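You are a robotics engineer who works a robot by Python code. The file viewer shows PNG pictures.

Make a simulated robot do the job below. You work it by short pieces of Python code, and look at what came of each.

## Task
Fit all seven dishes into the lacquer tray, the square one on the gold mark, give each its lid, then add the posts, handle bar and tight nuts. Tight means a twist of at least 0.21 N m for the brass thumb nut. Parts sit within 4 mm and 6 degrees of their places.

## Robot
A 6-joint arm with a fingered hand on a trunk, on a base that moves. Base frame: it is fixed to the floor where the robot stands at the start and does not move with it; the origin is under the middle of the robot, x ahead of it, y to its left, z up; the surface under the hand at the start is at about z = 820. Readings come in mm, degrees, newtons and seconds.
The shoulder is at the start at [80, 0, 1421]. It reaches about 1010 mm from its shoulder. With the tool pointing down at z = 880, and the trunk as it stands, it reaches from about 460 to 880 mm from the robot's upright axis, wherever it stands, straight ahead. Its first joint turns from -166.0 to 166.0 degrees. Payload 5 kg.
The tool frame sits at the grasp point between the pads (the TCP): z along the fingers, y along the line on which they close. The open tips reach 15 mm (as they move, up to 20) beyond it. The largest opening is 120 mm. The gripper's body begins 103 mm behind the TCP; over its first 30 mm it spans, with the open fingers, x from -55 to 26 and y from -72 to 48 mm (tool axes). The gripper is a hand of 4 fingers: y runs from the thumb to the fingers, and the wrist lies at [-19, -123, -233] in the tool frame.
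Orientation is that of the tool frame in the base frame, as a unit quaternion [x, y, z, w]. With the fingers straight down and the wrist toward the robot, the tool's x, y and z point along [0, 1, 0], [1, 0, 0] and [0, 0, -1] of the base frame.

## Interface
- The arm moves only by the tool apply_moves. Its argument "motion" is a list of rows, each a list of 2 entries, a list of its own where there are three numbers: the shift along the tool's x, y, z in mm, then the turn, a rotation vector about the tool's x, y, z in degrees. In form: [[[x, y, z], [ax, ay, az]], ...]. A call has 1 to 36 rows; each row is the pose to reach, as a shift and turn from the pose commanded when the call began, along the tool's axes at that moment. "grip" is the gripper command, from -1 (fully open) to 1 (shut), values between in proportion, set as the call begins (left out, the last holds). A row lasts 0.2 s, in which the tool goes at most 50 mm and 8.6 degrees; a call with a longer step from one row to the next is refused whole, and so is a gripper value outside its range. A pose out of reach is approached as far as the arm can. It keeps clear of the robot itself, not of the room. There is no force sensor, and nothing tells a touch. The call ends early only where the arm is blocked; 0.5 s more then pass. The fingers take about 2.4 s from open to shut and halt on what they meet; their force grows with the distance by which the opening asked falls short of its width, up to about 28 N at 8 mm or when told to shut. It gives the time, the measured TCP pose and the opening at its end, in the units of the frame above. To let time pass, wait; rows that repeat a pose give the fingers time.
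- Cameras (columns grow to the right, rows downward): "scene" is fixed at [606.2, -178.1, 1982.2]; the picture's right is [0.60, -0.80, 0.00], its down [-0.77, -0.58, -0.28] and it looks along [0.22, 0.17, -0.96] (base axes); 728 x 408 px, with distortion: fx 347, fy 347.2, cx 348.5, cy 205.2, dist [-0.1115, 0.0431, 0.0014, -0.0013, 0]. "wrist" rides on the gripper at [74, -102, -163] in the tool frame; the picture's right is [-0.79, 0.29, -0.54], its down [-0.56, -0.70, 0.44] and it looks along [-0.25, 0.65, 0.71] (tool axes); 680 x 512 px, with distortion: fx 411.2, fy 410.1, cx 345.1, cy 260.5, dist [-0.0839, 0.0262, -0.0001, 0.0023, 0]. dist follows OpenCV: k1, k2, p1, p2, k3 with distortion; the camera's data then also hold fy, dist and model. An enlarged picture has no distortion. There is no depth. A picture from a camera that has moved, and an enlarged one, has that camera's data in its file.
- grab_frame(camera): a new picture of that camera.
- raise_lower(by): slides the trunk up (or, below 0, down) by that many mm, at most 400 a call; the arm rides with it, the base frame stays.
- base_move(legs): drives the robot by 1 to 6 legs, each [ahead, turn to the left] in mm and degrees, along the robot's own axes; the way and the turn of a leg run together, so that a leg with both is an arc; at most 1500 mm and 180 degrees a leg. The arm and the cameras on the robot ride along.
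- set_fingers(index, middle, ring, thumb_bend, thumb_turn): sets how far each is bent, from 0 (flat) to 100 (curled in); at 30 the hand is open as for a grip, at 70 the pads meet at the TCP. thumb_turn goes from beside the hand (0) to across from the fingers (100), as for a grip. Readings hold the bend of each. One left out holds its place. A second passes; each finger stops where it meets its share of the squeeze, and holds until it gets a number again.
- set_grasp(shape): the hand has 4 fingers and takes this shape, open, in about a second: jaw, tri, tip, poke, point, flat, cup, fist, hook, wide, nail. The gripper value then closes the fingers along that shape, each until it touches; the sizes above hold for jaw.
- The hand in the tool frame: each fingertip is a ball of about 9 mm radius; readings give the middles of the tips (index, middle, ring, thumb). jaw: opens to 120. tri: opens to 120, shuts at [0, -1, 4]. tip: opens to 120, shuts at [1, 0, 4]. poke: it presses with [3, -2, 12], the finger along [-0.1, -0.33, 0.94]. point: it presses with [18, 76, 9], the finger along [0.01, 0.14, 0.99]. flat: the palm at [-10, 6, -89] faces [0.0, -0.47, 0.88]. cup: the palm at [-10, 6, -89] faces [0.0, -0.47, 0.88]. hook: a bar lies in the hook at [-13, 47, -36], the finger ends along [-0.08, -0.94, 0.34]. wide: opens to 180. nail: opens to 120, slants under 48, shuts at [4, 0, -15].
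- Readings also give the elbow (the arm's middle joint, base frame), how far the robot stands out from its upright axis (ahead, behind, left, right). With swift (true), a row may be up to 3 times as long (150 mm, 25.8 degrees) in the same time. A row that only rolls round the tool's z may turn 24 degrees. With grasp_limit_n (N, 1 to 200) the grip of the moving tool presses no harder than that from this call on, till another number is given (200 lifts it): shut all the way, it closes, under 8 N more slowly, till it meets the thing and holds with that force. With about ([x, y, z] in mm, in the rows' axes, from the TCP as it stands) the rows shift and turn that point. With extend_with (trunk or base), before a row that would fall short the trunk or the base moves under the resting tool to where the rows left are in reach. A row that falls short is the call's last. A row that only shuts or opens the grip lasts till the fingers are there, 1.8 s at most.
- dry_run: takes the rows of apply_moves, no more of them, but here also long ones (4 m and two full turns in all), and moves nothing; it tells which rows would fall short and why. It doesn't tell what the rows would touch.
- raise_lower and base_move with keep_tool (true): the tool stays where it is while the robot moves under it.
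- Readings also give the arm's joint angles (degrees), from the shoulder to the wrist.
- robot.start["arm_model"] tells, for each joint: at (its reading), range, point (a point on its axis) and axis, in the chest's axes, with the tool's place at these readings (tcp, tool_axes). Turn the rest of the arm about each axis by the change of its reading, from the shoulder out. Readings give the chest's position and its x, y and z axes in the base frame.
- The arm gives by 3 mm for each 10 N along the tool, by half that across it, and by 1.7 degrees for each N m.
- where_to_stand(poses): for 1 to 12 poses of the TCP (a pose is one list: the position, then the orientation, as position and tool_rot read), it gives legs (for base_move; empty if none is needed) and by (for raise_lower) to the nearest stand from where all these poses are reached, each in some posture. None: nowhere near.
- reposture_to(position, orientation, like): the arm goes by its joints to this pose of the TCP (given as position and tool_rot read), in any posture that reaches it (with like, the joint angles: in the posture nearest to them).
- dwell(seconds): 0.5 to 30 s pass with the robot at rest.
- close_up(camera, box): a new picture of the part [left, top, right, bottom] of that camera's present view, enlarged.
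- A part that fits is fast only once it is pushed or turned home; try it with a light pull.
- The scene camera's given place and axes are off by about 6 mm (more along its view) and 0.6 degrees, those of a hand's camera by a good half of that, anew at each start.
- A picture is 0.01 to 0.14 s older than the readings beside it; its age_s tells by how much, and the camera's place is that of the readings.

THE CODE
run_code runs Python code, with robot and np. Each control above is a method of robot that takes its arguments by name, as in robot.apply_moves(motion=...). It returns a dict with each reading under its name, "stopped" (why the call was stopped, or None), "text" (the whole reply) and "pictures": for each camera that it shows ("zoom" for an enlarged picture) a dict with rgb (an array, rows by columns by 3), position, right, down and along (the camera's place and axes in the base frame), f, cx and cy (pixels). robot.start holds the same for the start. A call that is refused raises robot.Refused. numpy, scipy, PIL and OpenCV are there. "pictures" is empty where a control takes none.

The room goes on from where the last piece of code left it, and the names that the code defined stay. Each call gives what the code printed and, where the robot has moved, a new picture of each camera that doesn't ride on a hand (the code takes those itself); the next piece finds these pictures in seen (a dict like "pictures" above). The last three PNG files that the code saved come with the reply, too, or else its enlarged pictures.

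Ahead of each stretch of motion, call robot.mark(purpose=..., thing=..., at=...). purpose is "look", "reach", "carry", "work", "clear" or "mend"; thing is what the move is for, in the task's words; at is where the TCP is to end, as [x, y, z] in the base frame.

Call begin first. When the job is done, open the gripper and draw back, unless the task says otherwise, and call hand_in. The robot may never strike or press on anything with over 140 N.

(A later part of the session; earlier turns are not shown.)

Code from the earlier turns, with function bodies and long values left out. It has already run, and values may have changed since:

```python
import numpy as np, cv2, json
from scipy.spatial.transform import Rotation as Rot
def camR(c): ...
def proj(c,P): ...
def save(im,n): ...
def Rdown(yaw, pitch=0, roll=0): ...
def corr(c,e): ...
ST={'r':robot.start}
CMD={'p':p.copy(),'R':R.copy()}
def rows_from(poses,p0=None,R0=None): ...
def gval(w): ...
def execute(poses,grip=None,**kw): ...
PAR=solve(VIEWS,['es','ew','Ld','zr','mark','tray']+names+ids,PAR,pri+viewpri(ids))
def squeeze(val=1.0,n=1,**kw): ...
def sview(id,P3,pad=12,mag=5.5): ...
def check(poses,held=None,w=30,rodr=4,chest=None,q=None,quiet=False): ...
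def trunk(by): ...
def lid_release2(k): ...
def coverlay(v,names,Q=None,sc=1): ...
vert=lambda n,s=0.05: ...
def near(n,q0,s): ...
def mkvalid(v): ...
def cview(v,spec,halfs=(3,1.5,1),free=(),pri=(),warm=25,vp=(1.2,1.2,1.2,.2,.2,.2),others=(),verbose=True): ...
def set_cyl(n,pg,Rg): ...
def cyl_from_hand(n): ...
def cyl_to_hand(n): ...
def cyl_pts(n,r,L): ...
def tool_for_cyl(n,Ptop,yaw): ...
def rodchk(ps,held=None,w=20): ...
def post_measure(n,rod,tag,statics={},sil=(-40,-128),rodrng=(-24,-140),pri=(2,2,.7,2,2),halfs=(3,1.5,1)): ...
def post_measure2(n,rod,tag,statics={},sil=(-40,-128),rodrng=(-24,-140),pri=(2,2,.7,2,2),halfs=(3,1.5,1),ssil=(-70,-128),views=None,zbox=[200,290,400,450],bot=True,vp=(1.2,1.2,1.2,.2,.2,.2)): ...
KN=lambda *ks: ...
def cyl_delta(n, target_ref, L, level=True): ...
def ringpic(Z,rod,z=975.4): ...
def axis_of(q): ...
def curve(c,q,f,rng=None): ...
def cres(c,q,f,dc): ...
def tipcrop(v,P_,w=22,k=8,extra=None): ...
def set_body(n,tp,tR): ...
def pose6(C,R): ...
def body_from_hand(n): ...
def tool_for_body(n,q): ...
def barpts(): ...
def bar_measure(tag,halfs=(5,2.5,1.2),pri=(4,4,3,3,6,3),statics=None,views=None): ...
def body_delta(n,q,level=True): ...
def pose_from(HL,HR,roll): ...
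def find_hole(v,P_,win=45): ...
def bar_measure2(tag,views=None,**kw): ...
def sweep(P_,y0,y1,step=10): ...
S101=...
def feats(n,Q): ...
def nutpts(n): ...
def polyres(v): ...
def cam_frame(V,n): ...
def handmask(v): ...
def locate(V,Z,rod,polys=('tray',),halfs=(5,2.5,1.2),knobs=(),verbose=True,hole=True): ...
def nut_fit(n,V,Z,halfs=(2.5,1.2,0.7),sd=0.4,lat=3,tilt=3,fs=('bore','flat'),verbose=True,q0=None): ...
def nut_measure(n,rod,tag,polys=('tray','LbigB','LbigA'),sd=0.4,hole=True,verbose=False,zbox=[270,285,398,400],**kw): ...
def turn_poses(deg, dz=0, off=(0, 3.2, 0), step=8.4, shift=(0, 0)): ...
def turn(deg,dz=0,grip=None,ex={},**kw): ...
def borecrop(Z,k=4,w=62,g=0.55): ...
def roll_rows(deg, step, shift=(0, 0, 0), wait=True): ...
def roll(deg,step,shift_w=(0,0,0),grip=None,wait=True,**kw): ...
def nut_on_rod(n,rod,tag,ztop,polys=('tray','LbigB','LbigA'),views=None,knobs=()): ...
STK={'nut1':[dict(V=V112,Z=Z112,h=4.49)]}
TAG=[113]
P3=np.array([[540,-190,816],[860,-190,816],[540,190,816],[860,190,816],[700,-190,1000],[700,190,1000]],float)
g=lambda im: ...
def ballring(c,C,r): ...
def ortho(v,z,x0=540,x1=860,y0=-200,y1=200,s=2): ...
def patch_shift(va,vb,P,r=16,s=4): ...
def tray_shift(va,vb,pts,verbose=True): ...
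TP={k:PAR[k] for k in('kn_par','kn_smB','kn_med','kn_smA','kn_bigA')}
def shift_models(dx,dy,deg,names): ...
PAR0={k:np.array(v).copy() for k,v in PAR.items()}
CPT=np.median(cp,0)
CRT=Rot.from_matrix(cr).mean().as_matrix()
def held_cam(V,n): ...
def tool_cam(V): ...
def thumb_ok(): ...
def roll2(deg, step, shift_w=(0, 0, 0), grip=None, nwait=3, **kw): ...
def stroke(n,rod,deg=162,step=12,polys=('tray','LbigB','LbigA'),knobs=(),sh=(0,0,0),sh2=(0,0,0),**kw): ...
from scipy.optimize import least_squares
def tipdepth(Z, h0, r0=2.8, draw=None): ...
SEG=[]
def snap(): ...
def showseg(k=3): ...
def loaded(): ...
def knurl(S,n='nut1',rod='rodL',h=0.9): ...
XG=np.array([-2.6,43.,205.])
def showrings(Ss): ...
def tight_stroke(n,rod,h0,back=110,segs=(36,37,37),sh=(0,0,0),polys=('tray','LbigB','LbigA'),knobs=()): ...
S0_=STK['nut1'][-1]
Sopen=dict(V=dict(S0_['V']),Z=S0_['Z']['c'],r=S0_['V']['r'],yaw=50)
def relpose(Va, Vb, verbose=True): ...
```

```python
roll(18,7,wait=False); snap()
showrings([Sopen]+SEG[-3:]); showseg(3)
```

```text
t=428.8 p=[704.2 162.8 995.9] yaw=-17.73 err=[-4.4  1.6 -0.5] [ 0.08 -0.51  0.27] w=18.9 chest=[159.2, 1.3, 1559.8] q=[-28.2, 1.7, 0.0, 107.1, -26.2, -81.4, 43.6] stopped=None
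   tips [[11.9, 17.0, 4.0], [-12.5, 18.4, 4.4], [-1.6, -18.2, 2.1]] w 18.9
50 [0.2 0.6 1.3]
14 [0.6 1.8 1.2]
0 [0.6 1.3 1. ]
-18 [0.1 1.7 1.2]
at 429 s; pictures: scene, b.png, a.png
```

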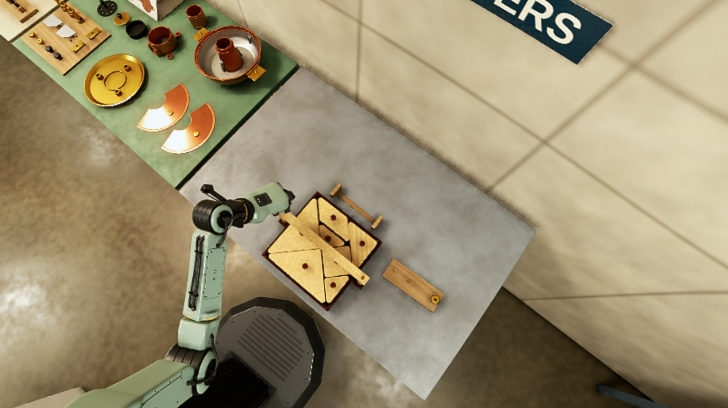

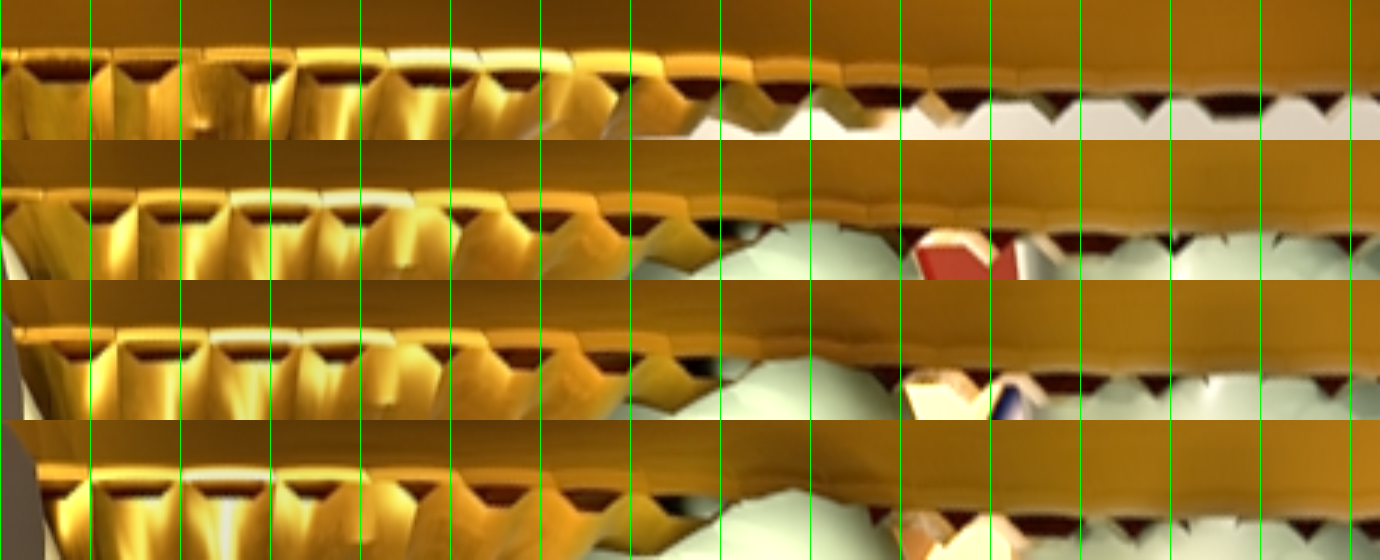

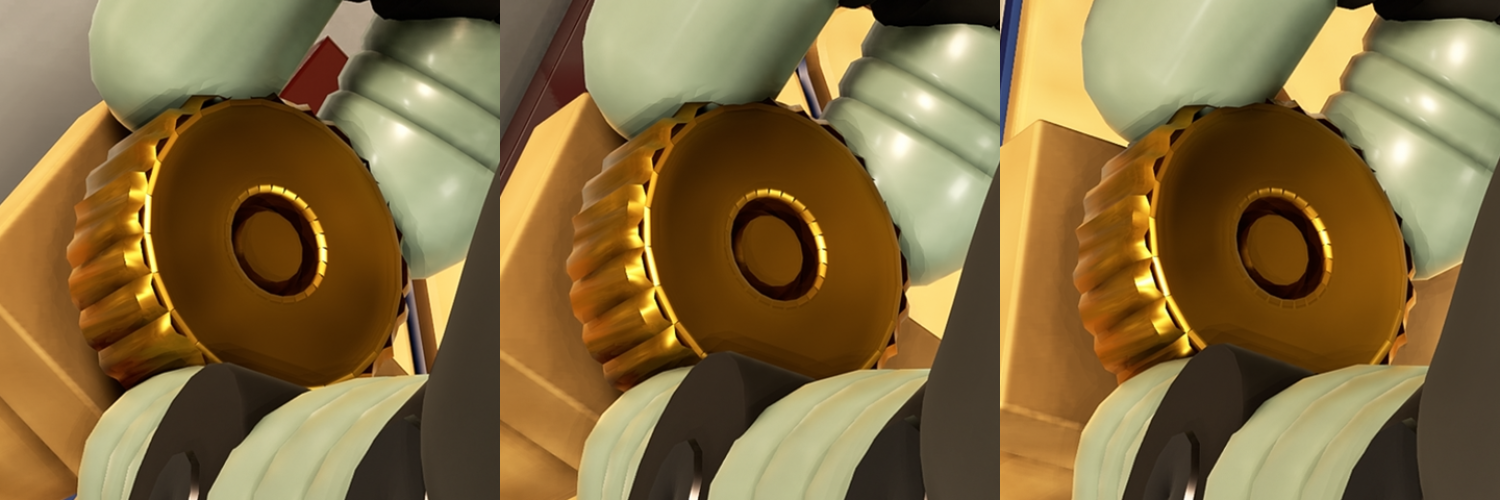

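```python
def warp_rot(V,deg):
    # re-render V as if the camera had turned by deg about the vertical (helps the tracker)
    return V
print([round(s['yaw']) for s in SEG])
def relpose2(Va,Vb,ddeg,verbose=True):
    ca=corr(Va['c'],PAR['ew']); cb=corr(Vb['c'],PAR['ew'])
    ga=cv2.cvtColor(ca['rgb'],cv2.COLOR_RGB2GRAY); gb=cv2.cvtColor(cb['rgb'],cv2.COLOR_RGB2GRAY); H,Wd=ga.shape
    hm=np.zeros_like(ga); cv2.fillPoly(hm,[np.array([[500,929],[500,540],[640,360],[790,270],[900,270],[Wd,370],[Wd,929]],np.int32)],255)
    tc=ca['position']-camR(ca).T@CRT.T@CPT
    def camb(x):
        c=dict(cb); R=camR(ca)@Rot.from_rotvec(np.radians(x[3:])).as_matrix().T; c['right'],c['down'],c['along']=R; c['position']=tc+x[:3]+R.T@CRT.T@CPT; return c
    U,Vv=np.meshgrid(np.arange(Wd),np.arange(H))
    def world(p):
        d=np.c_[(p[:,0]-ca['cx'])/ca['f'],(p[:,1]-ca['cy'])/ca['f'],np.ones(len(p))]@camR(ca)
        t=(866-ca['position'][2])/np.minimum(d[:,2],-0.05); X=ca['position']+d*t[:,None]; on=(abs(X[:,0]-700)<135)&(abs(X[:,1])<135)
        t2=(816-ca['position'][2])/np.minimum(d[:,2],-0.05); X2=ca['position']+d*t2[:,None]
        off=((abs(X2[:,0]-700)>190)|(abs(X2[:,1])>230))&(X2[:,0]>540)&(X2[:,0]<1120)&(X2[:,1]<540)&(X2[:,1]>-600)
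        return np.where(on[:,None],X,X2),on|off
    x=np.r_[0,0,0,0,0,ddeg]
    for it in range(2):
        X,okm=world(np.c_[U.ravel(),Vv.ravel()].astype(float)); uv=proj(camb(x),X).astype(np.float32).reshape(H,Wd,2)
        gw=cv2.remap(gb,uv[...,0],uv[...,1],cv2.INTER_CUBIC); m=(cv2.remap(255-hm,uv[...,0],uv[...,1],cv2.INTER_NEAREST)>0)&(hm==0)&okm.reshape(H,Wd)
        m=cv2.erode(m.astype(np.uint8)*255,np.ones((31,31)),borderValue=0)
        def nz(g): g=g.astype(np.float32); return np.clip(128+600*(cv2.GaussianBlur(g,(0,0),1.5)/cv2.GaussianBlur(g+1,(0,0),12)-1),0,255).astype(np.uint8)
        A,B=nz(ga),nz(gw); p0=cv2.goodFeaturesToTrack(A,500,0.01,14,mask=m,blockSize=15)
        p1,st,er=cv2.calcOpticalFlowPyrLK(A,B,p0,None,winSize=(35,35),maxLevel=2); ok=st[:,0]==1; p0=p0[ok,0].astype(float); p1=p1[ok,0].astype(float)
        q=proj(camb(x),world(p1)[0]); X0=world(p0)[0]
        s=least_squares(lambda y:(proj(camb(y),X0)-q).ravel(),x,loss='cauchy',f_scale=0.3); x=s.x
    if verbose: print(len(p0),'dTCP',x[:3].round(2),'drot',x[3:].round(3),'excess',round(x[5]-ddeg,3),'res',np.median(abs(s.fun)).round(2))
    return x
for a,b in ((3,6),(3,7),(1,7),(4,8),(1,8),(1,3),(1,4),(2,5),(6,7),(7,8)):
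    print(round(SEG[a]['yaw']),round(SEG[b]['yaw']),end=' '); relpose2(SEG[a]['V'],SEG[b]['V'],SEG[b]['yaw']-SEG[a]['yaw'])
save(np.concatenate([cv2.resize(SEG[k]['Z']['rgb'],None,fx=1,fy=1) for k in (4,-1)],1),'a.png')
```

```text
[48, -6, -60, 15, -22, -60, 14, 0, -18]
15 14 500 dTCP [-0.06 -0.31  0.54] drot [-0.065 -0.131 -0.92 ] excess 0.08 res 0.32
15 0 475 dTCP [0.04 0.31 0.3 ] drot [ -0.083   0.054 -14.541] excess 0.459 res 0.51
-6 0 421 dTCP [-0.68 -1.45 -1.2 ] drot [-0.328  0.242  6.353] excess 0.353 res 0.22
-22 -18 420 dTCP [-0.48  0.4   0.62] drot [ 0.036 -0.39   4.145] excess 0.145 res 0.21
-6 -18 480 dTCP [-0.83 -0.28 -1.27] drot [ -0.053  -0.161 -11.525] excess 0.475 res 0.31
-6 15 412 dTCP [-0.7  -1.86 -1.6 ] drot [-0.182  0.136 20.914] excess -0.086 res 0.25
-6 -22 465 dTCP [-0.36 -0.85 -1.95] drot [ -0.124   0.222 -15.656] excess 0.344 res 0.43
-60 -60 26 dTCP [-0. -0. -0.] drot [-0.  0. -0.] excess -0.0 res 2.34
14 0 474 dTCP [ 0.08  0.51 -0.18] drot [  0.014   0.187 -13.63 ] excess 0.37 res 0.51
0 -18 444 dTCP [-0.13  1.2   0.11] drot [  0.288  -0.422 -17.866] excess 0.134 res 0.44
at 429 s; pictures: a.png
```

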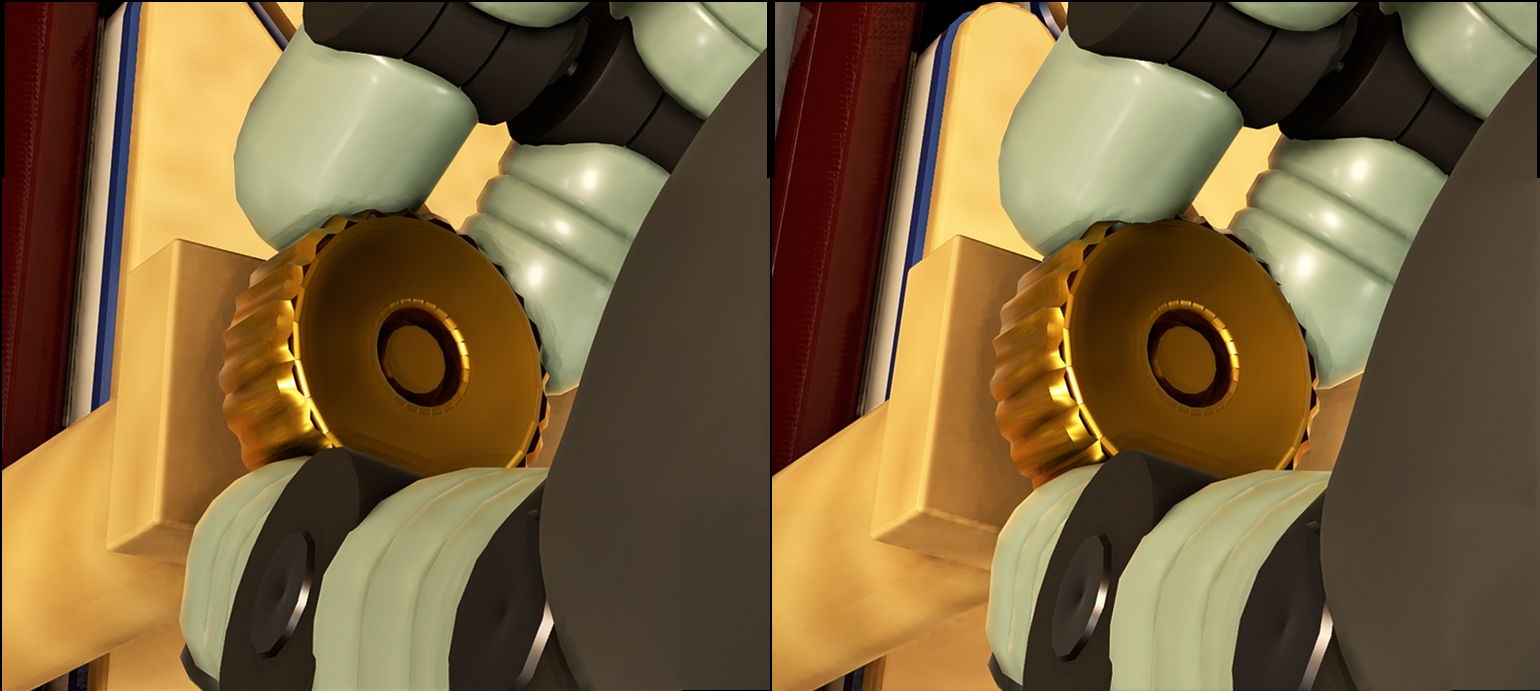

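```python
roll(20,7,wait=False); snap()
showrings(SEG[-4:]); showseg(3)
for a,b in ((4,9),(5,9),(8,9)):
    print(round(SEG[a]['yaw']),round(SEG[b]['yaw']),end=' '); relpose2(SEG[a]['V'],SEG[b]['V'],SEG[b]['yaw']-SEG[a]['yaw'])
```

```text
t=429.9 p=[704.4 164.6 996.7] yaw=-37.28 err=[-4.2  3.4  0.3] [ 0.15 -0.57  0.72] w=18.3 chest=[159.7, 1.1, 1558.0] q=[-32.1, 6.2, 0.0, 101.8, -34.6, -92.2, 63.4] stopped=None
   tips [[11.7, 16.6, 3.8], [-12.5, 18.4, 4.4], [-2.5, -19.2, 3.4]] w 18.3
14 [0.6 1.8 1.2]
0 [0.6 1.3 1. ]
-18 [0.1 1.7 1.2]
-38 [-0.3  1.1  1.2]
-22 -38 98 dTCP [0.64 1.07 0.35] drot [  0.236  -0.35  -15.692] excess 0.308 res 0.2
-60 -38 11 dTCP [-2.32 13.   30.8 ] drot [ 2.577  1.637 19.495] excess -2.505 res 0.15
-18 -38 356 dTCP [ 0.99  0.74 -0.04] drot [  0.237   0.072 -19.858] excess 0.142 res 0.34
at 430 s; pictures: scene, b.png, a.png
```

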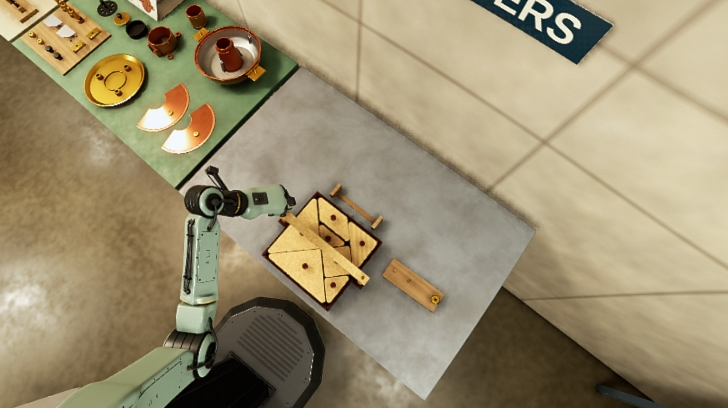

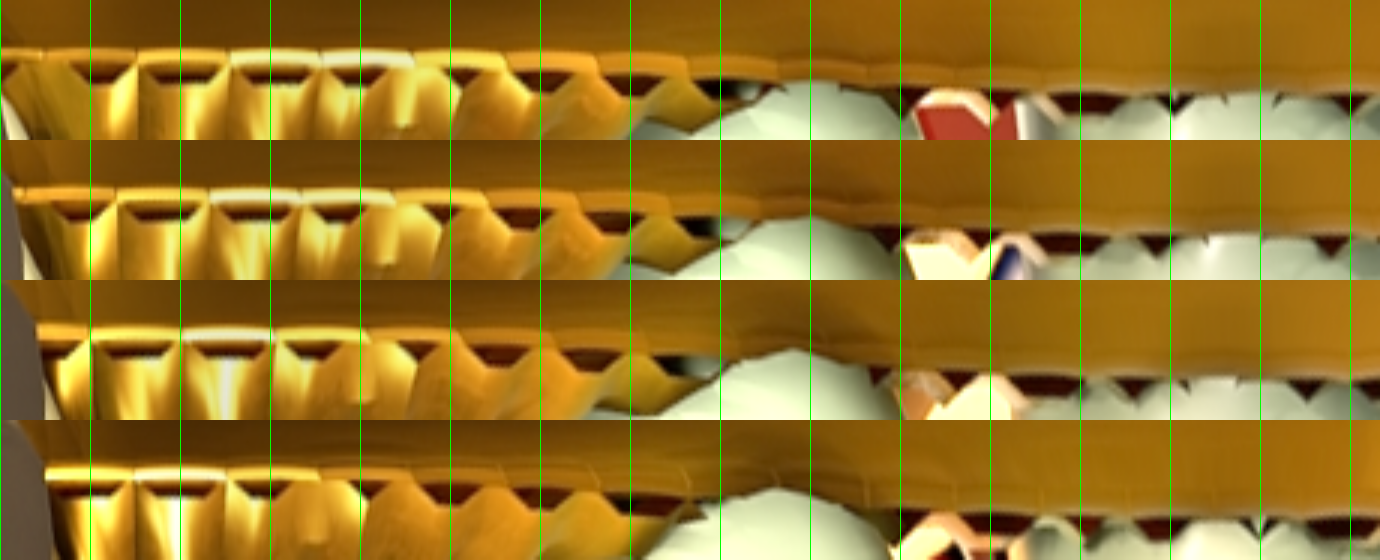

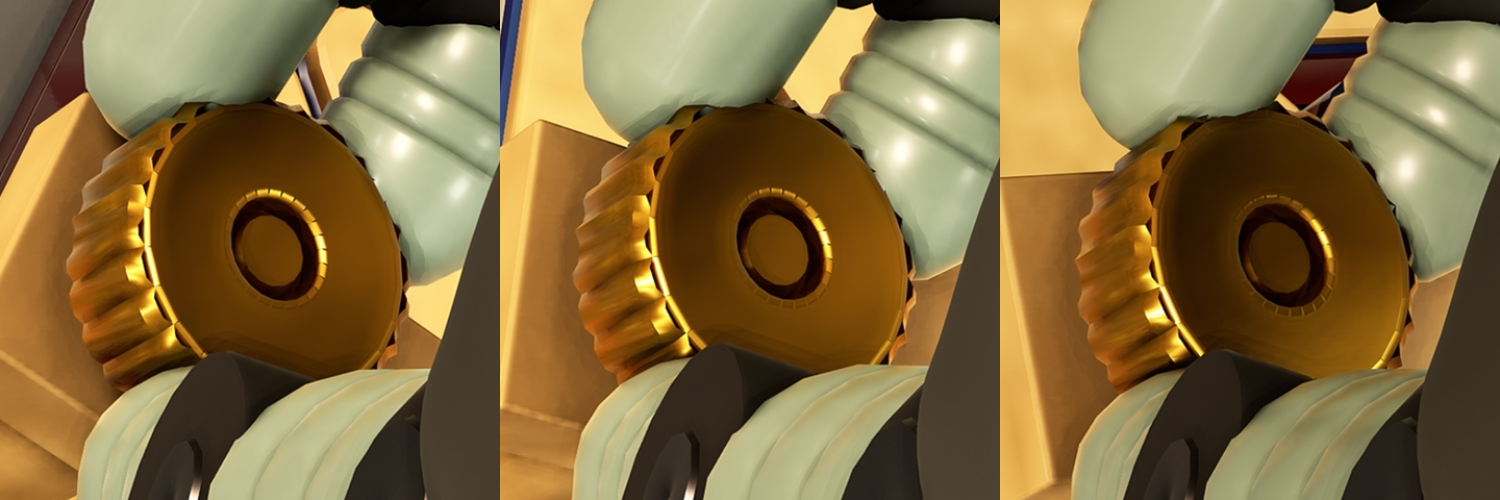

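```python
roll(22,7,wait=False); snap()
showrings(SEG[-4:]); showseg(3)
relpose(SEG[5]['V'],SEG[-1]['V']); relpose(SEG[2]['V'],SEG[-1]['V']); relpose(STK['nut1'][-4]['Va'],SEG[-1]['V'])
```

```text
t=431.4 p=[710.7 161.6 995.8] yaw=-59.62 err=[ 2.1  0.4 -0.6] [ 0.32 -0.75  0.38] w=10.4 chest=[164.1, -0.9, 1559.7] q=[-33.5, 12.9, 0.0, 93.3, -38.5, -104.2, 83.1] stopped=None
   tips [[10.4, 9.3, 3.0], [-11.7, 15.3, 3.3], [14.0, 0.4, -2.2]] w 10.4
0 [0.6 1.3 1. ]
-18 [0.1 1.7 1.2]
-38 [-0.3  1.1  1.2]
-60 [-0.3  1.   1.1]
153 dTCP [ 7.63 -2.82  1.05] drot [ 0.115 -0.086  0.067] res 0.52
195 dTCP [ 5.85 -3.03 -1.26] drot [ 0.228 -0.167  0.049] res 0.51
170 dTCP [ 8.01 -2.17 -1.48] drot [ 0.447 -0.04   0.353] res 0.47
at 431 s; pictures: scene, b.png, a.png
```

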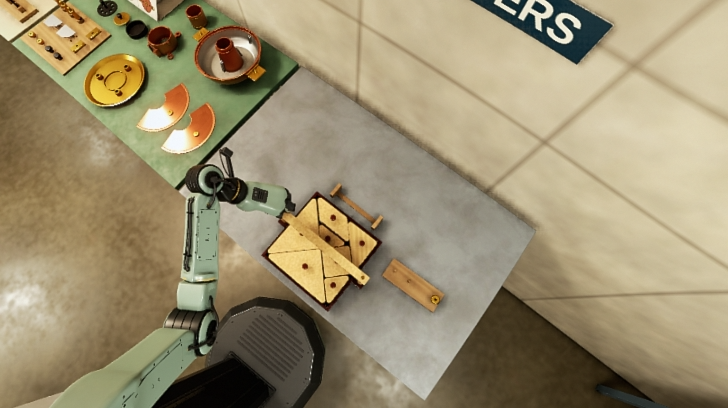

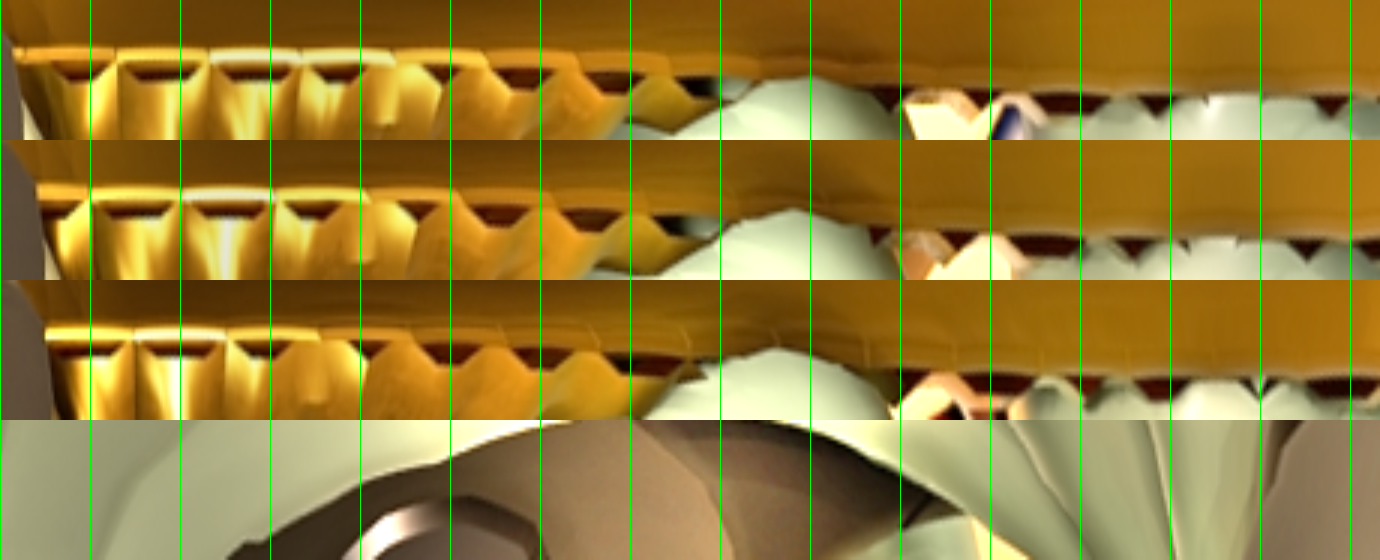

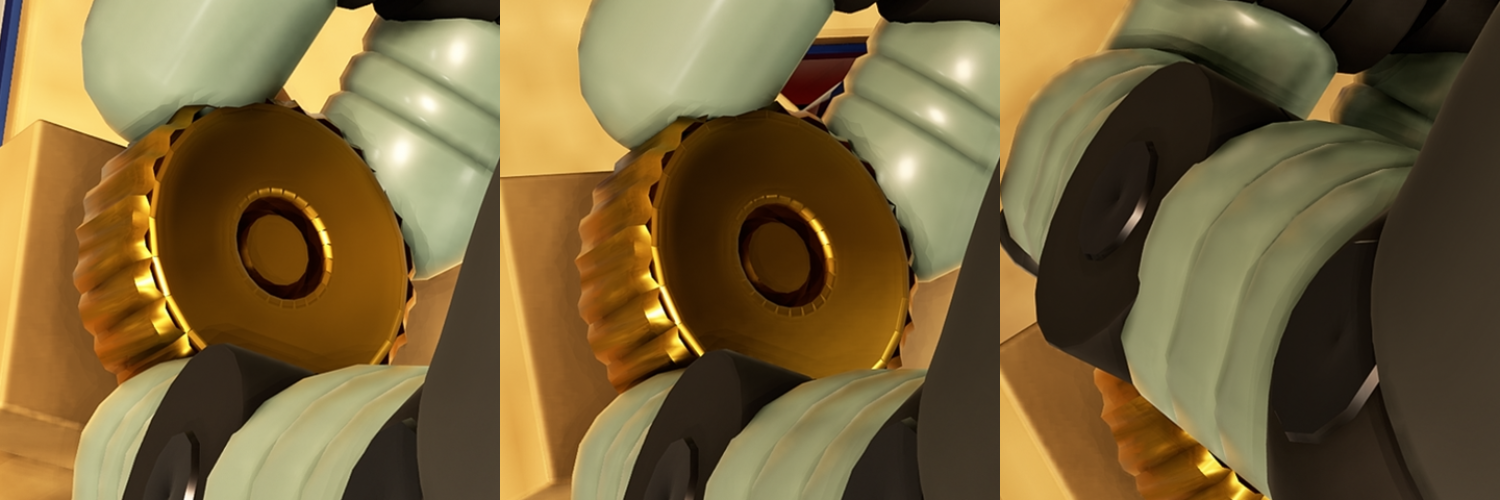

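```python
robot.mark(purpose='mend',thing='brass thumb nut',at=[703.5,164.3,993.5])
r=squeeze(gval(40)); snap()
relpose(SEG[-2]['V'],SEG[-1]['V']); relpose(SEG[5]['V'],SEG[-1]['V'])
S130=mkvalid(sview('vS130',P3))
TP['kn_bigB']=PAR0['kn_bigB']; TP['kn_sq']=[690,-65,884]; TP['corner3']=[574,133,860]; TP['corner4']=[834,128,860]
x=tray_shift(S101,S130,TP)
showrings([SEG[-3],SEG[-1]]); save(SEG[-1]['Z']['rgb'],'a.png')
```

```text
t=432.8 p=[704.8 161.8 995.8] yaw=-59.98 err=[-3.8  0.6 -0.6] [-0.05 -0.25  0.02] w=41.3 chest=[158.7, 0.3, 1559.5] q=[-33.8, 12.8, 0.0, 93.2, -38.5, -104.9, 83.2] stopped=None
[[11.3, 29.1, 5.2], [-10.8, 28.6, 5.0], [-32.9, -8.9, -66.7], [-0.1, -30.5, 2.9]] [57.0, 57.0, 95.0, 56.0, 100.0]
   tips [[11.3, 29.1, 5.2], [-10.8, 28.6, 5.0], [-0.1, -30.5, 2.9]] w 41.3
135 dTCP [-6.47 -0.1  -1.46] drot [-0.353  0.514 -0.242] res 0.35
177 dTCP [ 0.91 -2.75 -0.3 ] drot [-0.238  0.29  -0.18 ] res 0.45
kn_par [-1.98  2.43] 0.997
kn_smB [-1.34  2.33] 0.968
kn_med [-0.93  2.77] 0.956
kn_smA [-0.69  2.41] 0.887
kn_bigA [-0.69  2.04] 0.975
corner1 [-0.75  1.72] 0.978
corner2 [-0.71  2.72] 0.979
mid [-1.08  1.71] 0.895
mid2 [-0.91  1.73] 0.985
mid3 [-1.28  2.03] 0.986
kn_bigB [-1.32  1.49] 0.802
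kn_sq [-1.52  1.85] 0.956
corner3 [-1.1   1.65] 0.965
corner4 [-0.84  2.12] 0.973
shift [-1.14  2.1 ] rot 0.12 res 0.78
-38 [-0.3  1.1  1.2]
-60 [-0.  -1.7  1.2]
at 433 s; pictures: scene, b.png, a.png
```

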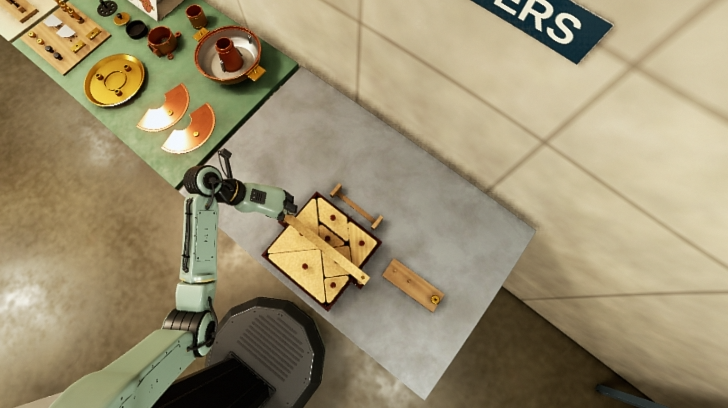

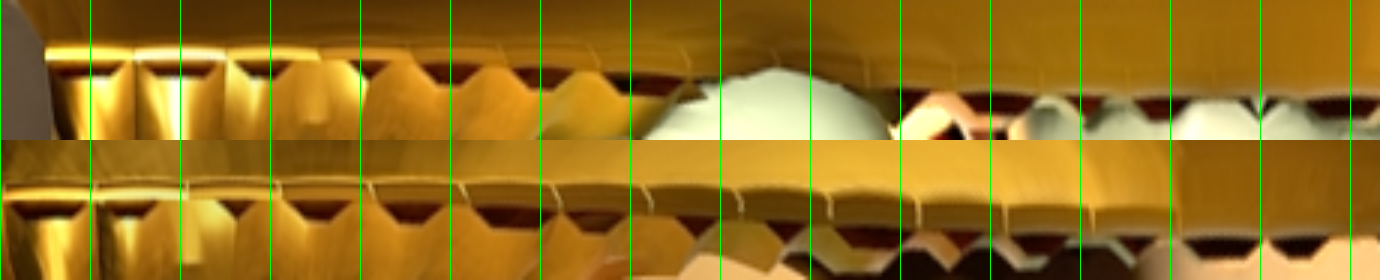

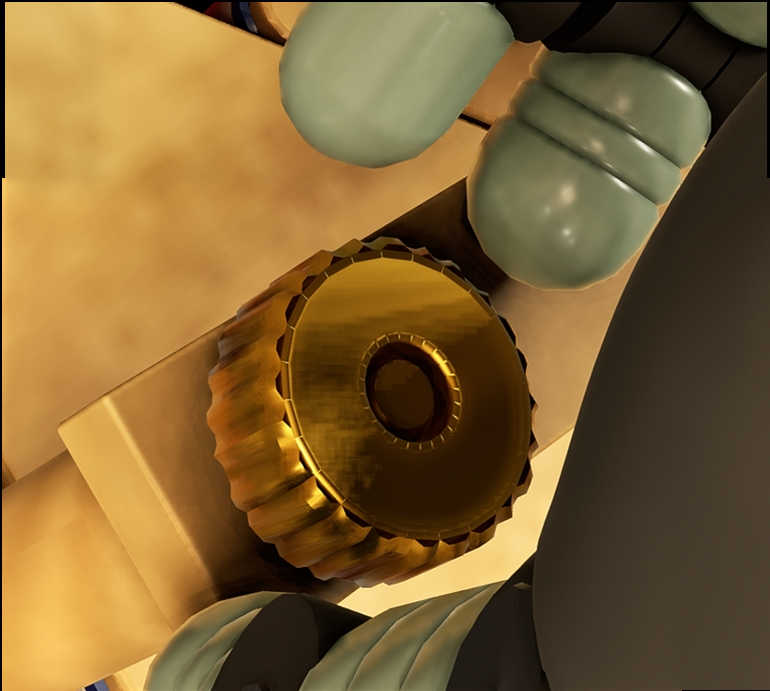

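```python
def Rtilt(yaw,a=-3): return Rdown(yaw)@Rot.from_euler('x',a,degrees=True).as_matrix()
def runposes(ps,grip=None,**kw):
    e,cl,qs=check(ps,quiet=True); assert e<1 and qs[:,4].min()>-113.5,(e,qs[:,4].min())
    t=robot.dry_run(motion=rows_from(ps))['text']; assert t.startswith('every row'),t
    return execute(ps,grip,**kw)
p0=CMD['p'].copy(); d=np.array([-1.6,0.5,-1.4])
ps=[(p0,Rdown(y)) for y in(-50,-30,-10,6)]+[(p0+0.5*d,Rtilt(14,-1.5)),(p0+d,Rtilt(20))]
robot.mark(purpose='work',thing='brass thumb nut',at=[702.5,164.6,992])
r=runposes(ps); snap(); SEG[-1]['yaw']=20
V,Z=nut_on_rod('nut1','rodL',str(TAG[0]),991.9); TAG[0]+=1
print('  nut in tool',held_cam(V,'nut1').round(2),'tcp',tool_cam(V)[0].round(1),'depth',tipdepth(Z,0.3))
save(coverlay(Z,['nut1','bar'],sc=1.2),'a.png'); showrings(SEG[-2:])
```

```text
t=434.6 p=[703.6 162.2 994.3] yaw=20.22 err=[-3.4  0.5 -0.7] [-0.31 -0.35  0.19] w=41.3 chest=[159.1, 0.0, 1559.6] q=[-16.0, -2.5, 0.0, 110.5, 2.6, -67.8, -4.4] stopped=None
   tips [[11.3, 29.1, 5.2], [-10.8, 28.6, 5.0], [-0.1, -30.5, 2.9]] w 41.3
top-tip [-0.85  0.25  0.31] held [1.6 0.9 1.6] cam [ -3.43  42.09 205.21] tool [703.4 162.7 993.4] 20.23 view [-2.   1.5  0.1 -0.4 -0.3 -0.1] [[11.3, 29.1, 5.2], [-10.8, 28.6, 5.0], [-32.9, -8.9, -66.7], [-0.1, -30.5, 2.9]]
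  nut in tool [0.85 1.55 1.32] tcp [702.5 163.2 993.1] depth 0.6127714624409946
-60 [-0.  -1.7  1.2]
20 [1.  1.3 1. ]
at 435 s; pictures: scene, a.png, b.png
```

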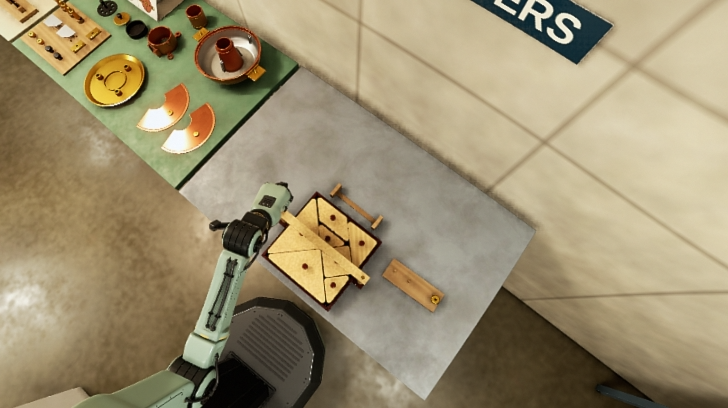

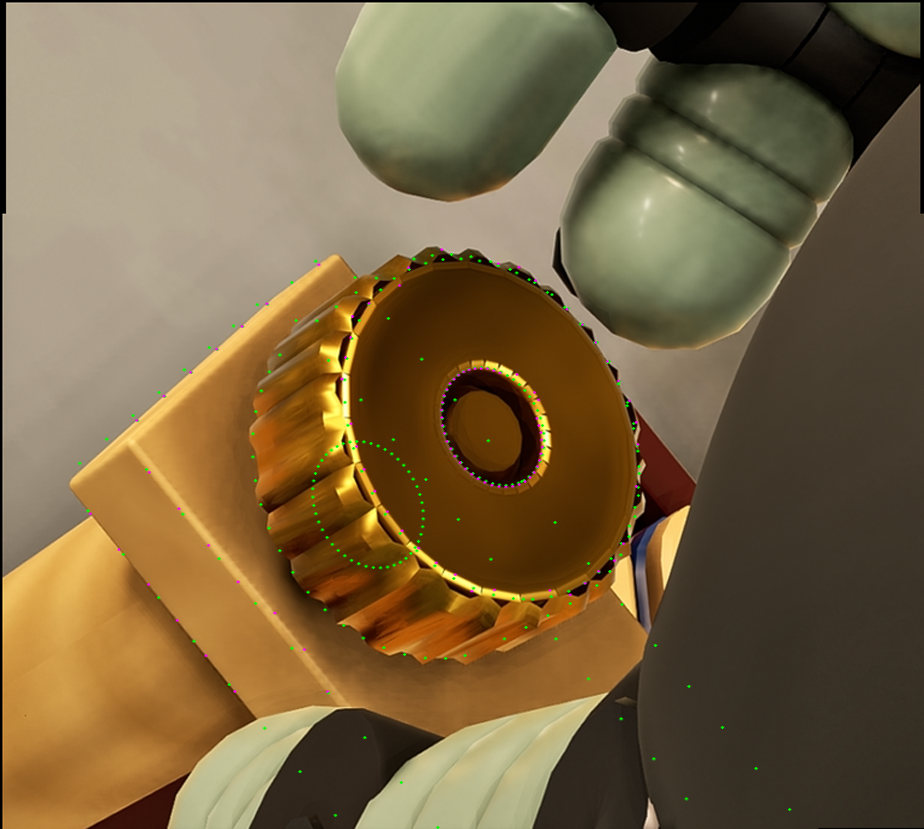

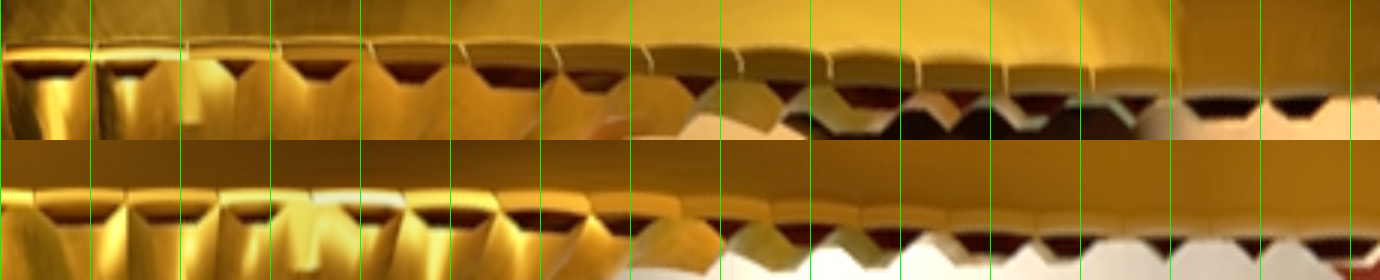

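```python
def vturn(deg,step=5.5,grip=None,dz=0,nwait=0,tilt=-3,dxy=(0,0)):
    y0=ST['yaw']; p=CMD['p']+[dxy[0],dxy[1],dz]; n=int(np.ceil(abs(deg)/step))
    ps=[(p,Rtilt(y0,tilt))]*nwait+[(p,Rtilt(y0-deg*(i+1)/n,tilt)) for i in range(n)]
    r=runposes(ps,grip); ST['yaw']=y0-deg; snap(); SEG[-1]['yaw']=ST['yaw']; return r
ST['yaw']=20; k0=len(SEG)-1
vturn(16,grip=1,dz=-1.5,nwait=5)
showrings(SEG[k0:]); showseg(2)
relpose2(SEG[k0]['V'],SEG[-1]['V'],-16);
```

```text
t=436.7 p=[703.3 162.7 990.8] yaw=4.29 err=[-3.7  1.  -2.7] [ 0.14 -0.32  0.3 ] w=17.9 chest=[158.5, 0.8, 1560.2] q=[-22.0, -2.8, 0.0, 110.4, -12.0, -69.1, 18.2] stopped=None
   tips [[11.7, 14.7, 4.5], [-11.8, 17.1, 4.1], [-3.4, -18.9, 2.5]] w 17.9
20 [1.  1.3 1. ]
4 [-1.7  3.5  1.1]
482 dTCP [-0.94  1.91 -2.92] drot [  0.58    0.154 -15.95 ] excess 0.05 res 0.5
at 437 s; pictures: scene, b.png, a.png
```

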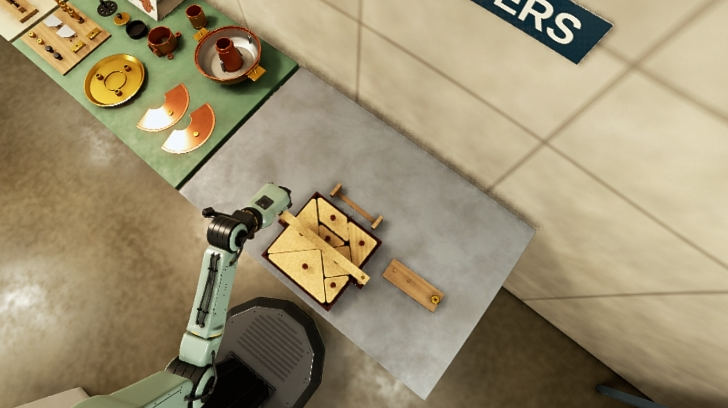

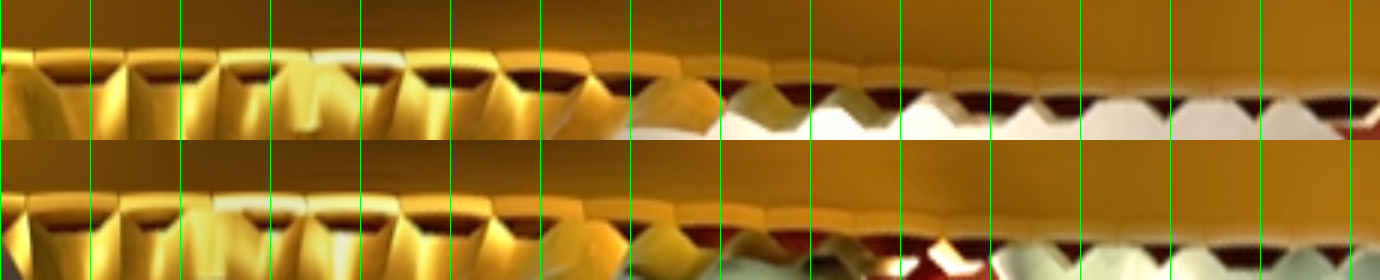

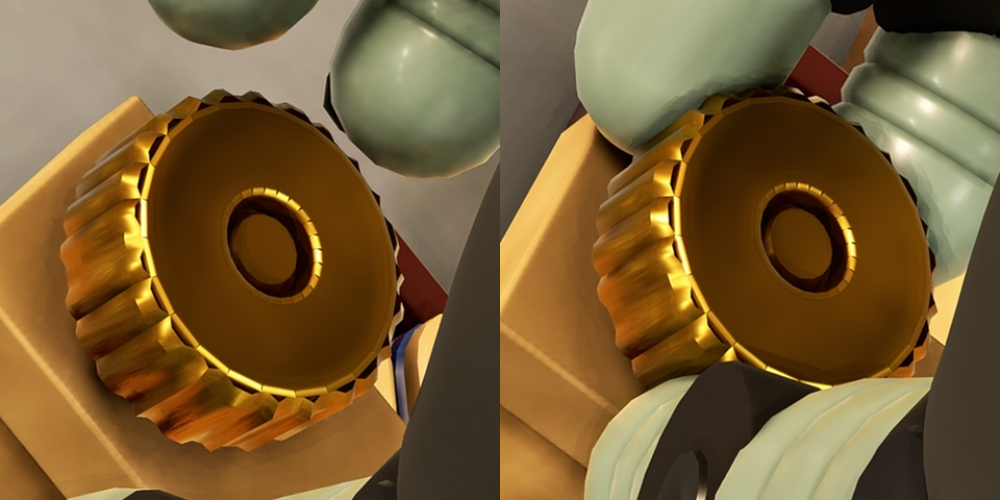

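```python
XG=XG+CRT.T@np.array([0,0,-2.7])
vturn(10)
showrings(SEG[k0:]); showseg(2)
relpose2(SEG[-2]['V'],SEG[-1]['V'],-10);
```

```text
t=437.6 p=[703.6 164.1 992. ] yaw=-5.52 err=[-3.4  2.4 -1.5] [ 0.22 -0.18  0.49] w=16.1 chest=[159.9, -0.1, 1559.0] q=[-25.5, -1.7, 0.0, 109.3, -20.2, -72.7, 31.1] stopped=None
   tips [[11.7, 14.7, 4.5], [-10.5, 16.7, 5.0], [-5.2, -18.4, 1.8]] w 16.1
20 [1.  1.3 1. ]
4 [-1.7  3.5  1.1]
-6 [-0.7  1.  -1.6]
473 dTCP [ 0.6   0.56 -0.11] drot [-2.000e-03  9.000e-03 -9.801e+00] excess 0.199 res 0.32
at 438 s; pictures: scene, b.png, a.png
```

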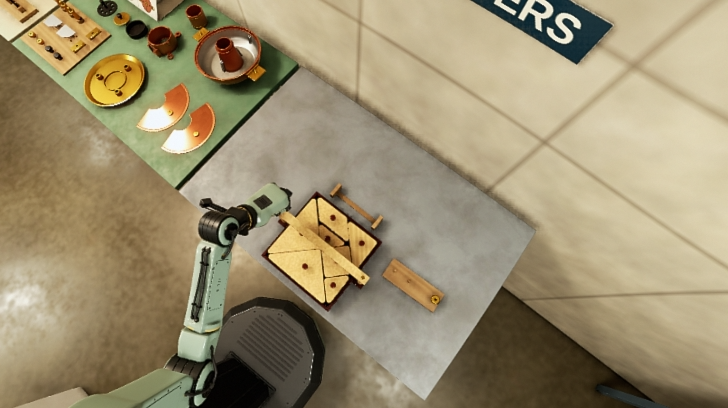

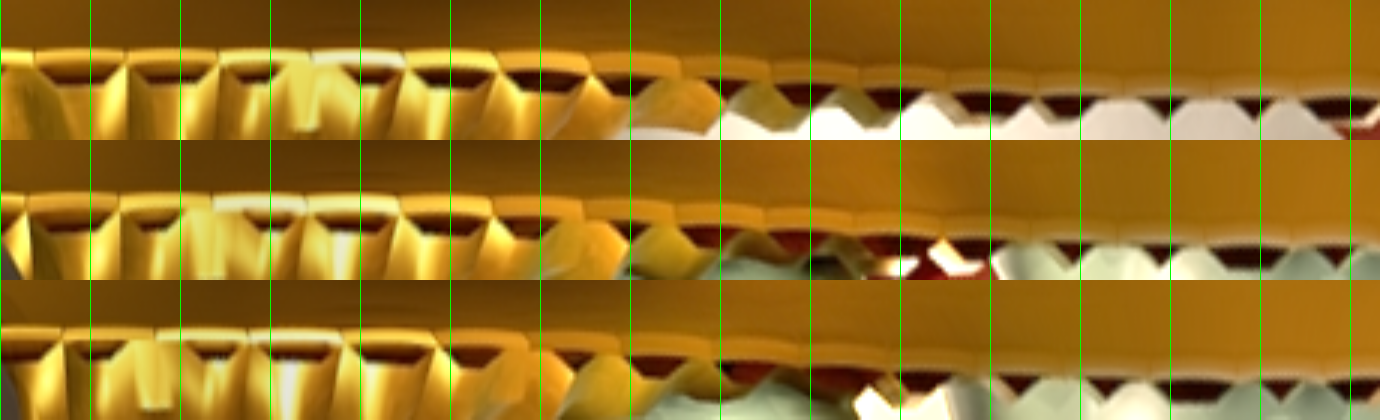

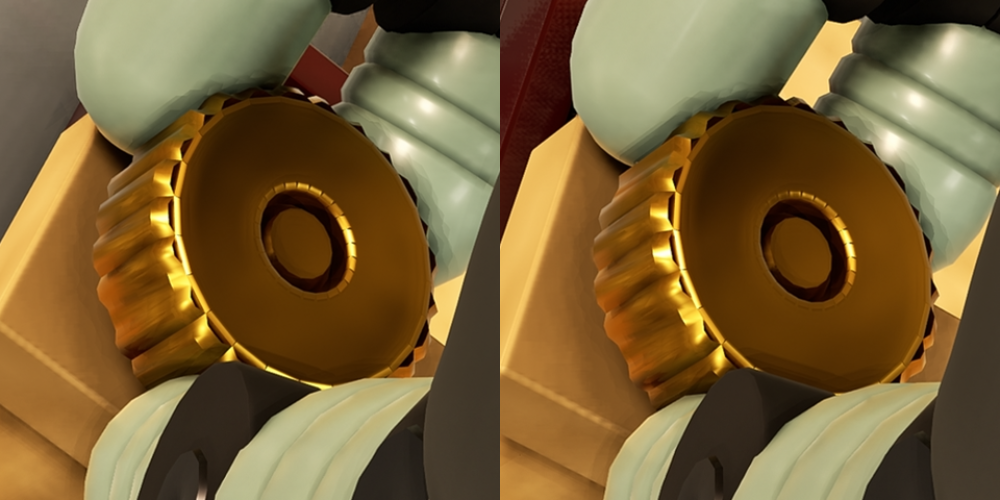

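```python
vturn(9)
showrings(SEG[k0:]); showseg(3)
relpose2(SEG[-2]['V'],SEG[-1]['V'],-9);
```

```text
t=438.5 p=[703.7 164.1 992.3] yaw=-13.59 err=[-3.3  2.4 -1.2] [ 0.23 -0.38  1.43] w=16.1 chest=[159.6, 0.0, 1559.0] q=[-28.3, -0.5, 0.0, 107.9, -26.2, -76.5, 41.1] stopped=None
   tips [[11.4, 14.3, 5.2], [-10.0, 18.7, 4.7], [-6.3, -19.3, 1.7]] w 16.1
20 [1.  1.3 1. ]
4 [-1.7  3.5  1.1]
-6 [-0.7  1.  -1.6]
-15 [-1.1  0.7 -1.5]
480 dTCP [0.42 0.59 0.33] drot [ 0.021 -0.094 -8.137] excess 0.863 res 0.35
at 438 s; pictures: scene, b.png, a.png
```

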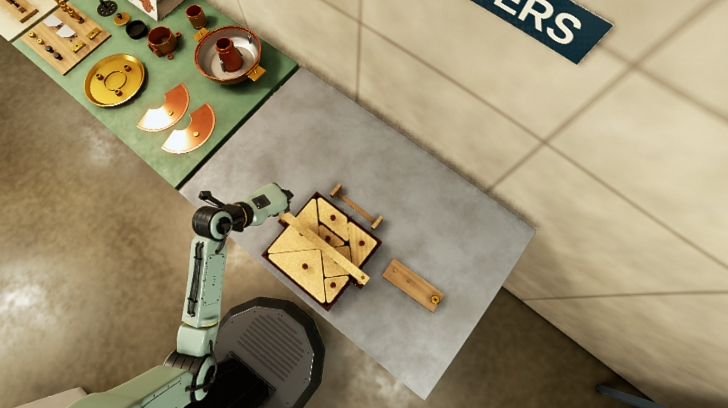

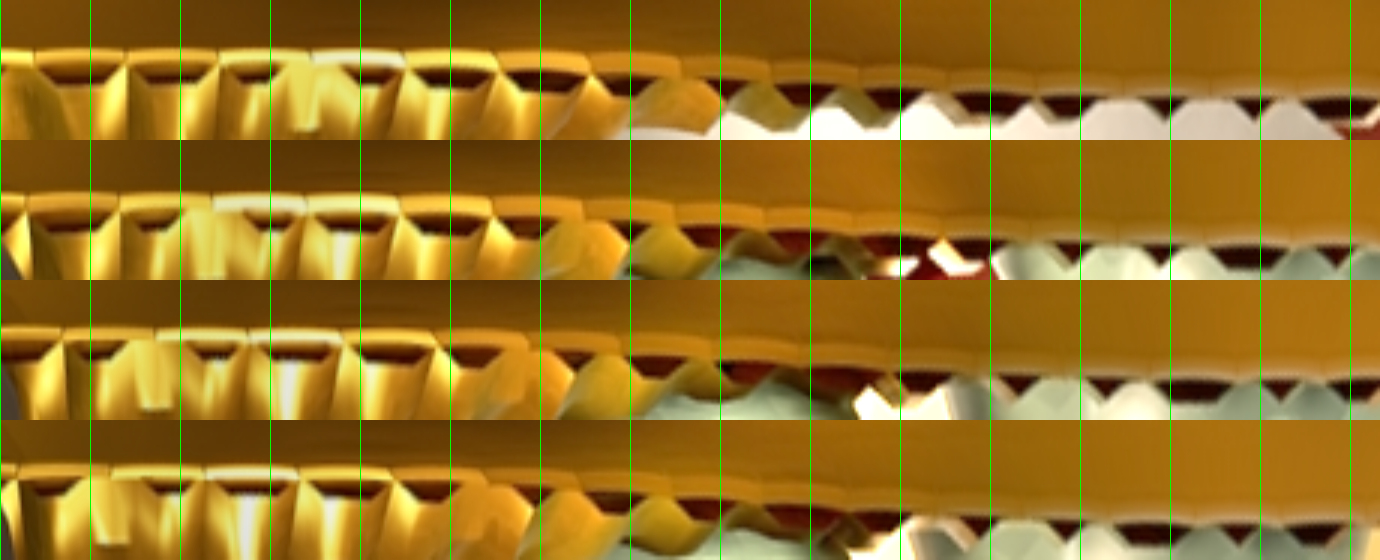

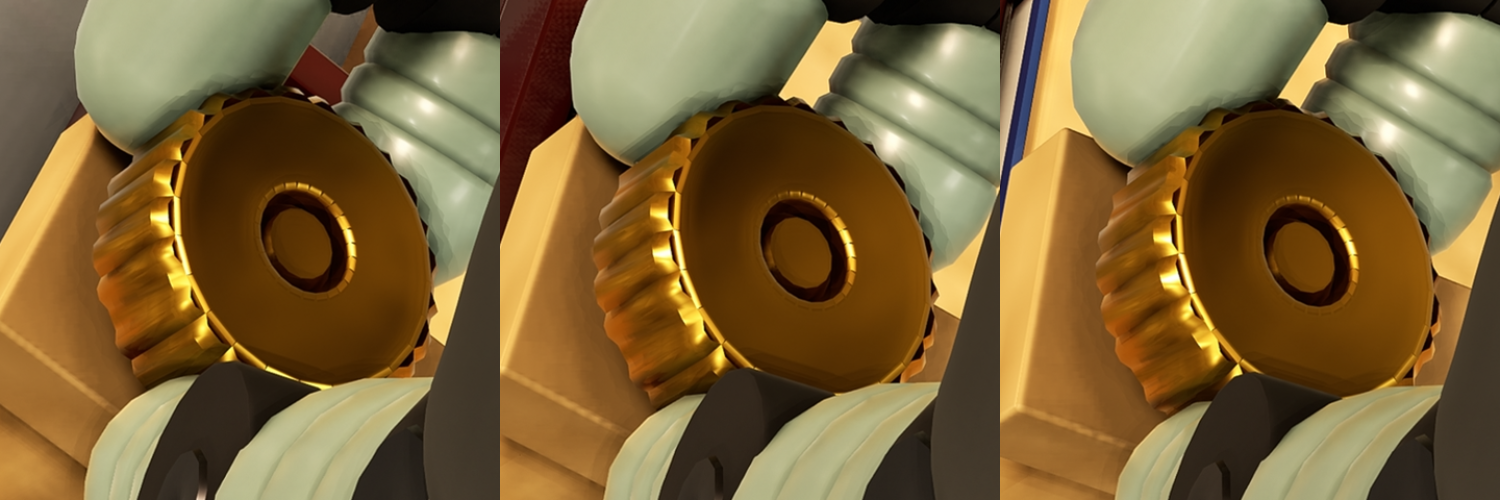

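```python
robot.mark(purpose='clear',thing='brass thumb nut',at=[703,164,991])
r=squeeze(gval(42)); snap()
relpose2(SEG[-2]['V'],SEG[-1]['V'],-1.2); relpose(SEG[-2]['V'],SEG[-1]['V'])
relpose2(SEG[-3]['V'],SEG[-1]['V'],-9);relpose2(SEG[-4]['V'],SEG[-1]['V'],-19)
showrings(SEG[-3:]); showseg(2)
```

```text
t=440.1 p=[702.2 163.1 991. ] yaw=-14.80 err=[-4.8  1.4 -2.5] [ 0.12 -0.2   0.21] w=41.2 chest=[160.6, -0.9, 1558.9] q=[-28.3, -0.2, 0.0, 107.7, -26.8, -77.3, 42.0] stopped=None
[[10.4, 29.7, 6.2], [-10.7, 29.6, 5.2], [-33.5, -8.7, -66.0], [-1.3, -31.4, 4.1]] [56.0, 56.0, 95.0, 56.0, 100.0]
   tips [[10.4, 29.7, 6.2], [-10.7, 29.6, 5.2], [-1.3, -31.4, 4.1]] w 41.2
497 dTCP [-0.02 -2.44 -0.09] drot [-0.048  0.235 -1.101] excess 0.099 res 0.29
130 dTCP [ 0.56 -2.78 -2.71] drot [-0.289  0.1   -1.06 ] res 0.71
483 dTCP [ 0.47 -1.89  0.25] drot [-0.05   0.141 -9.224] excess -0.224 res 0.38
420 dTCP [ 1.   -1.37  0.15] drot [ -0.072   0.137 -19.014] excess -0.014 res 0.48
-6 [-0.7  1.  -1.6]
-15 [-1.1  0.7 -1.5]
-15 [ 1.1  0.3 -1.6]
at 440 s; pictures: scene, b.png, a.png
```

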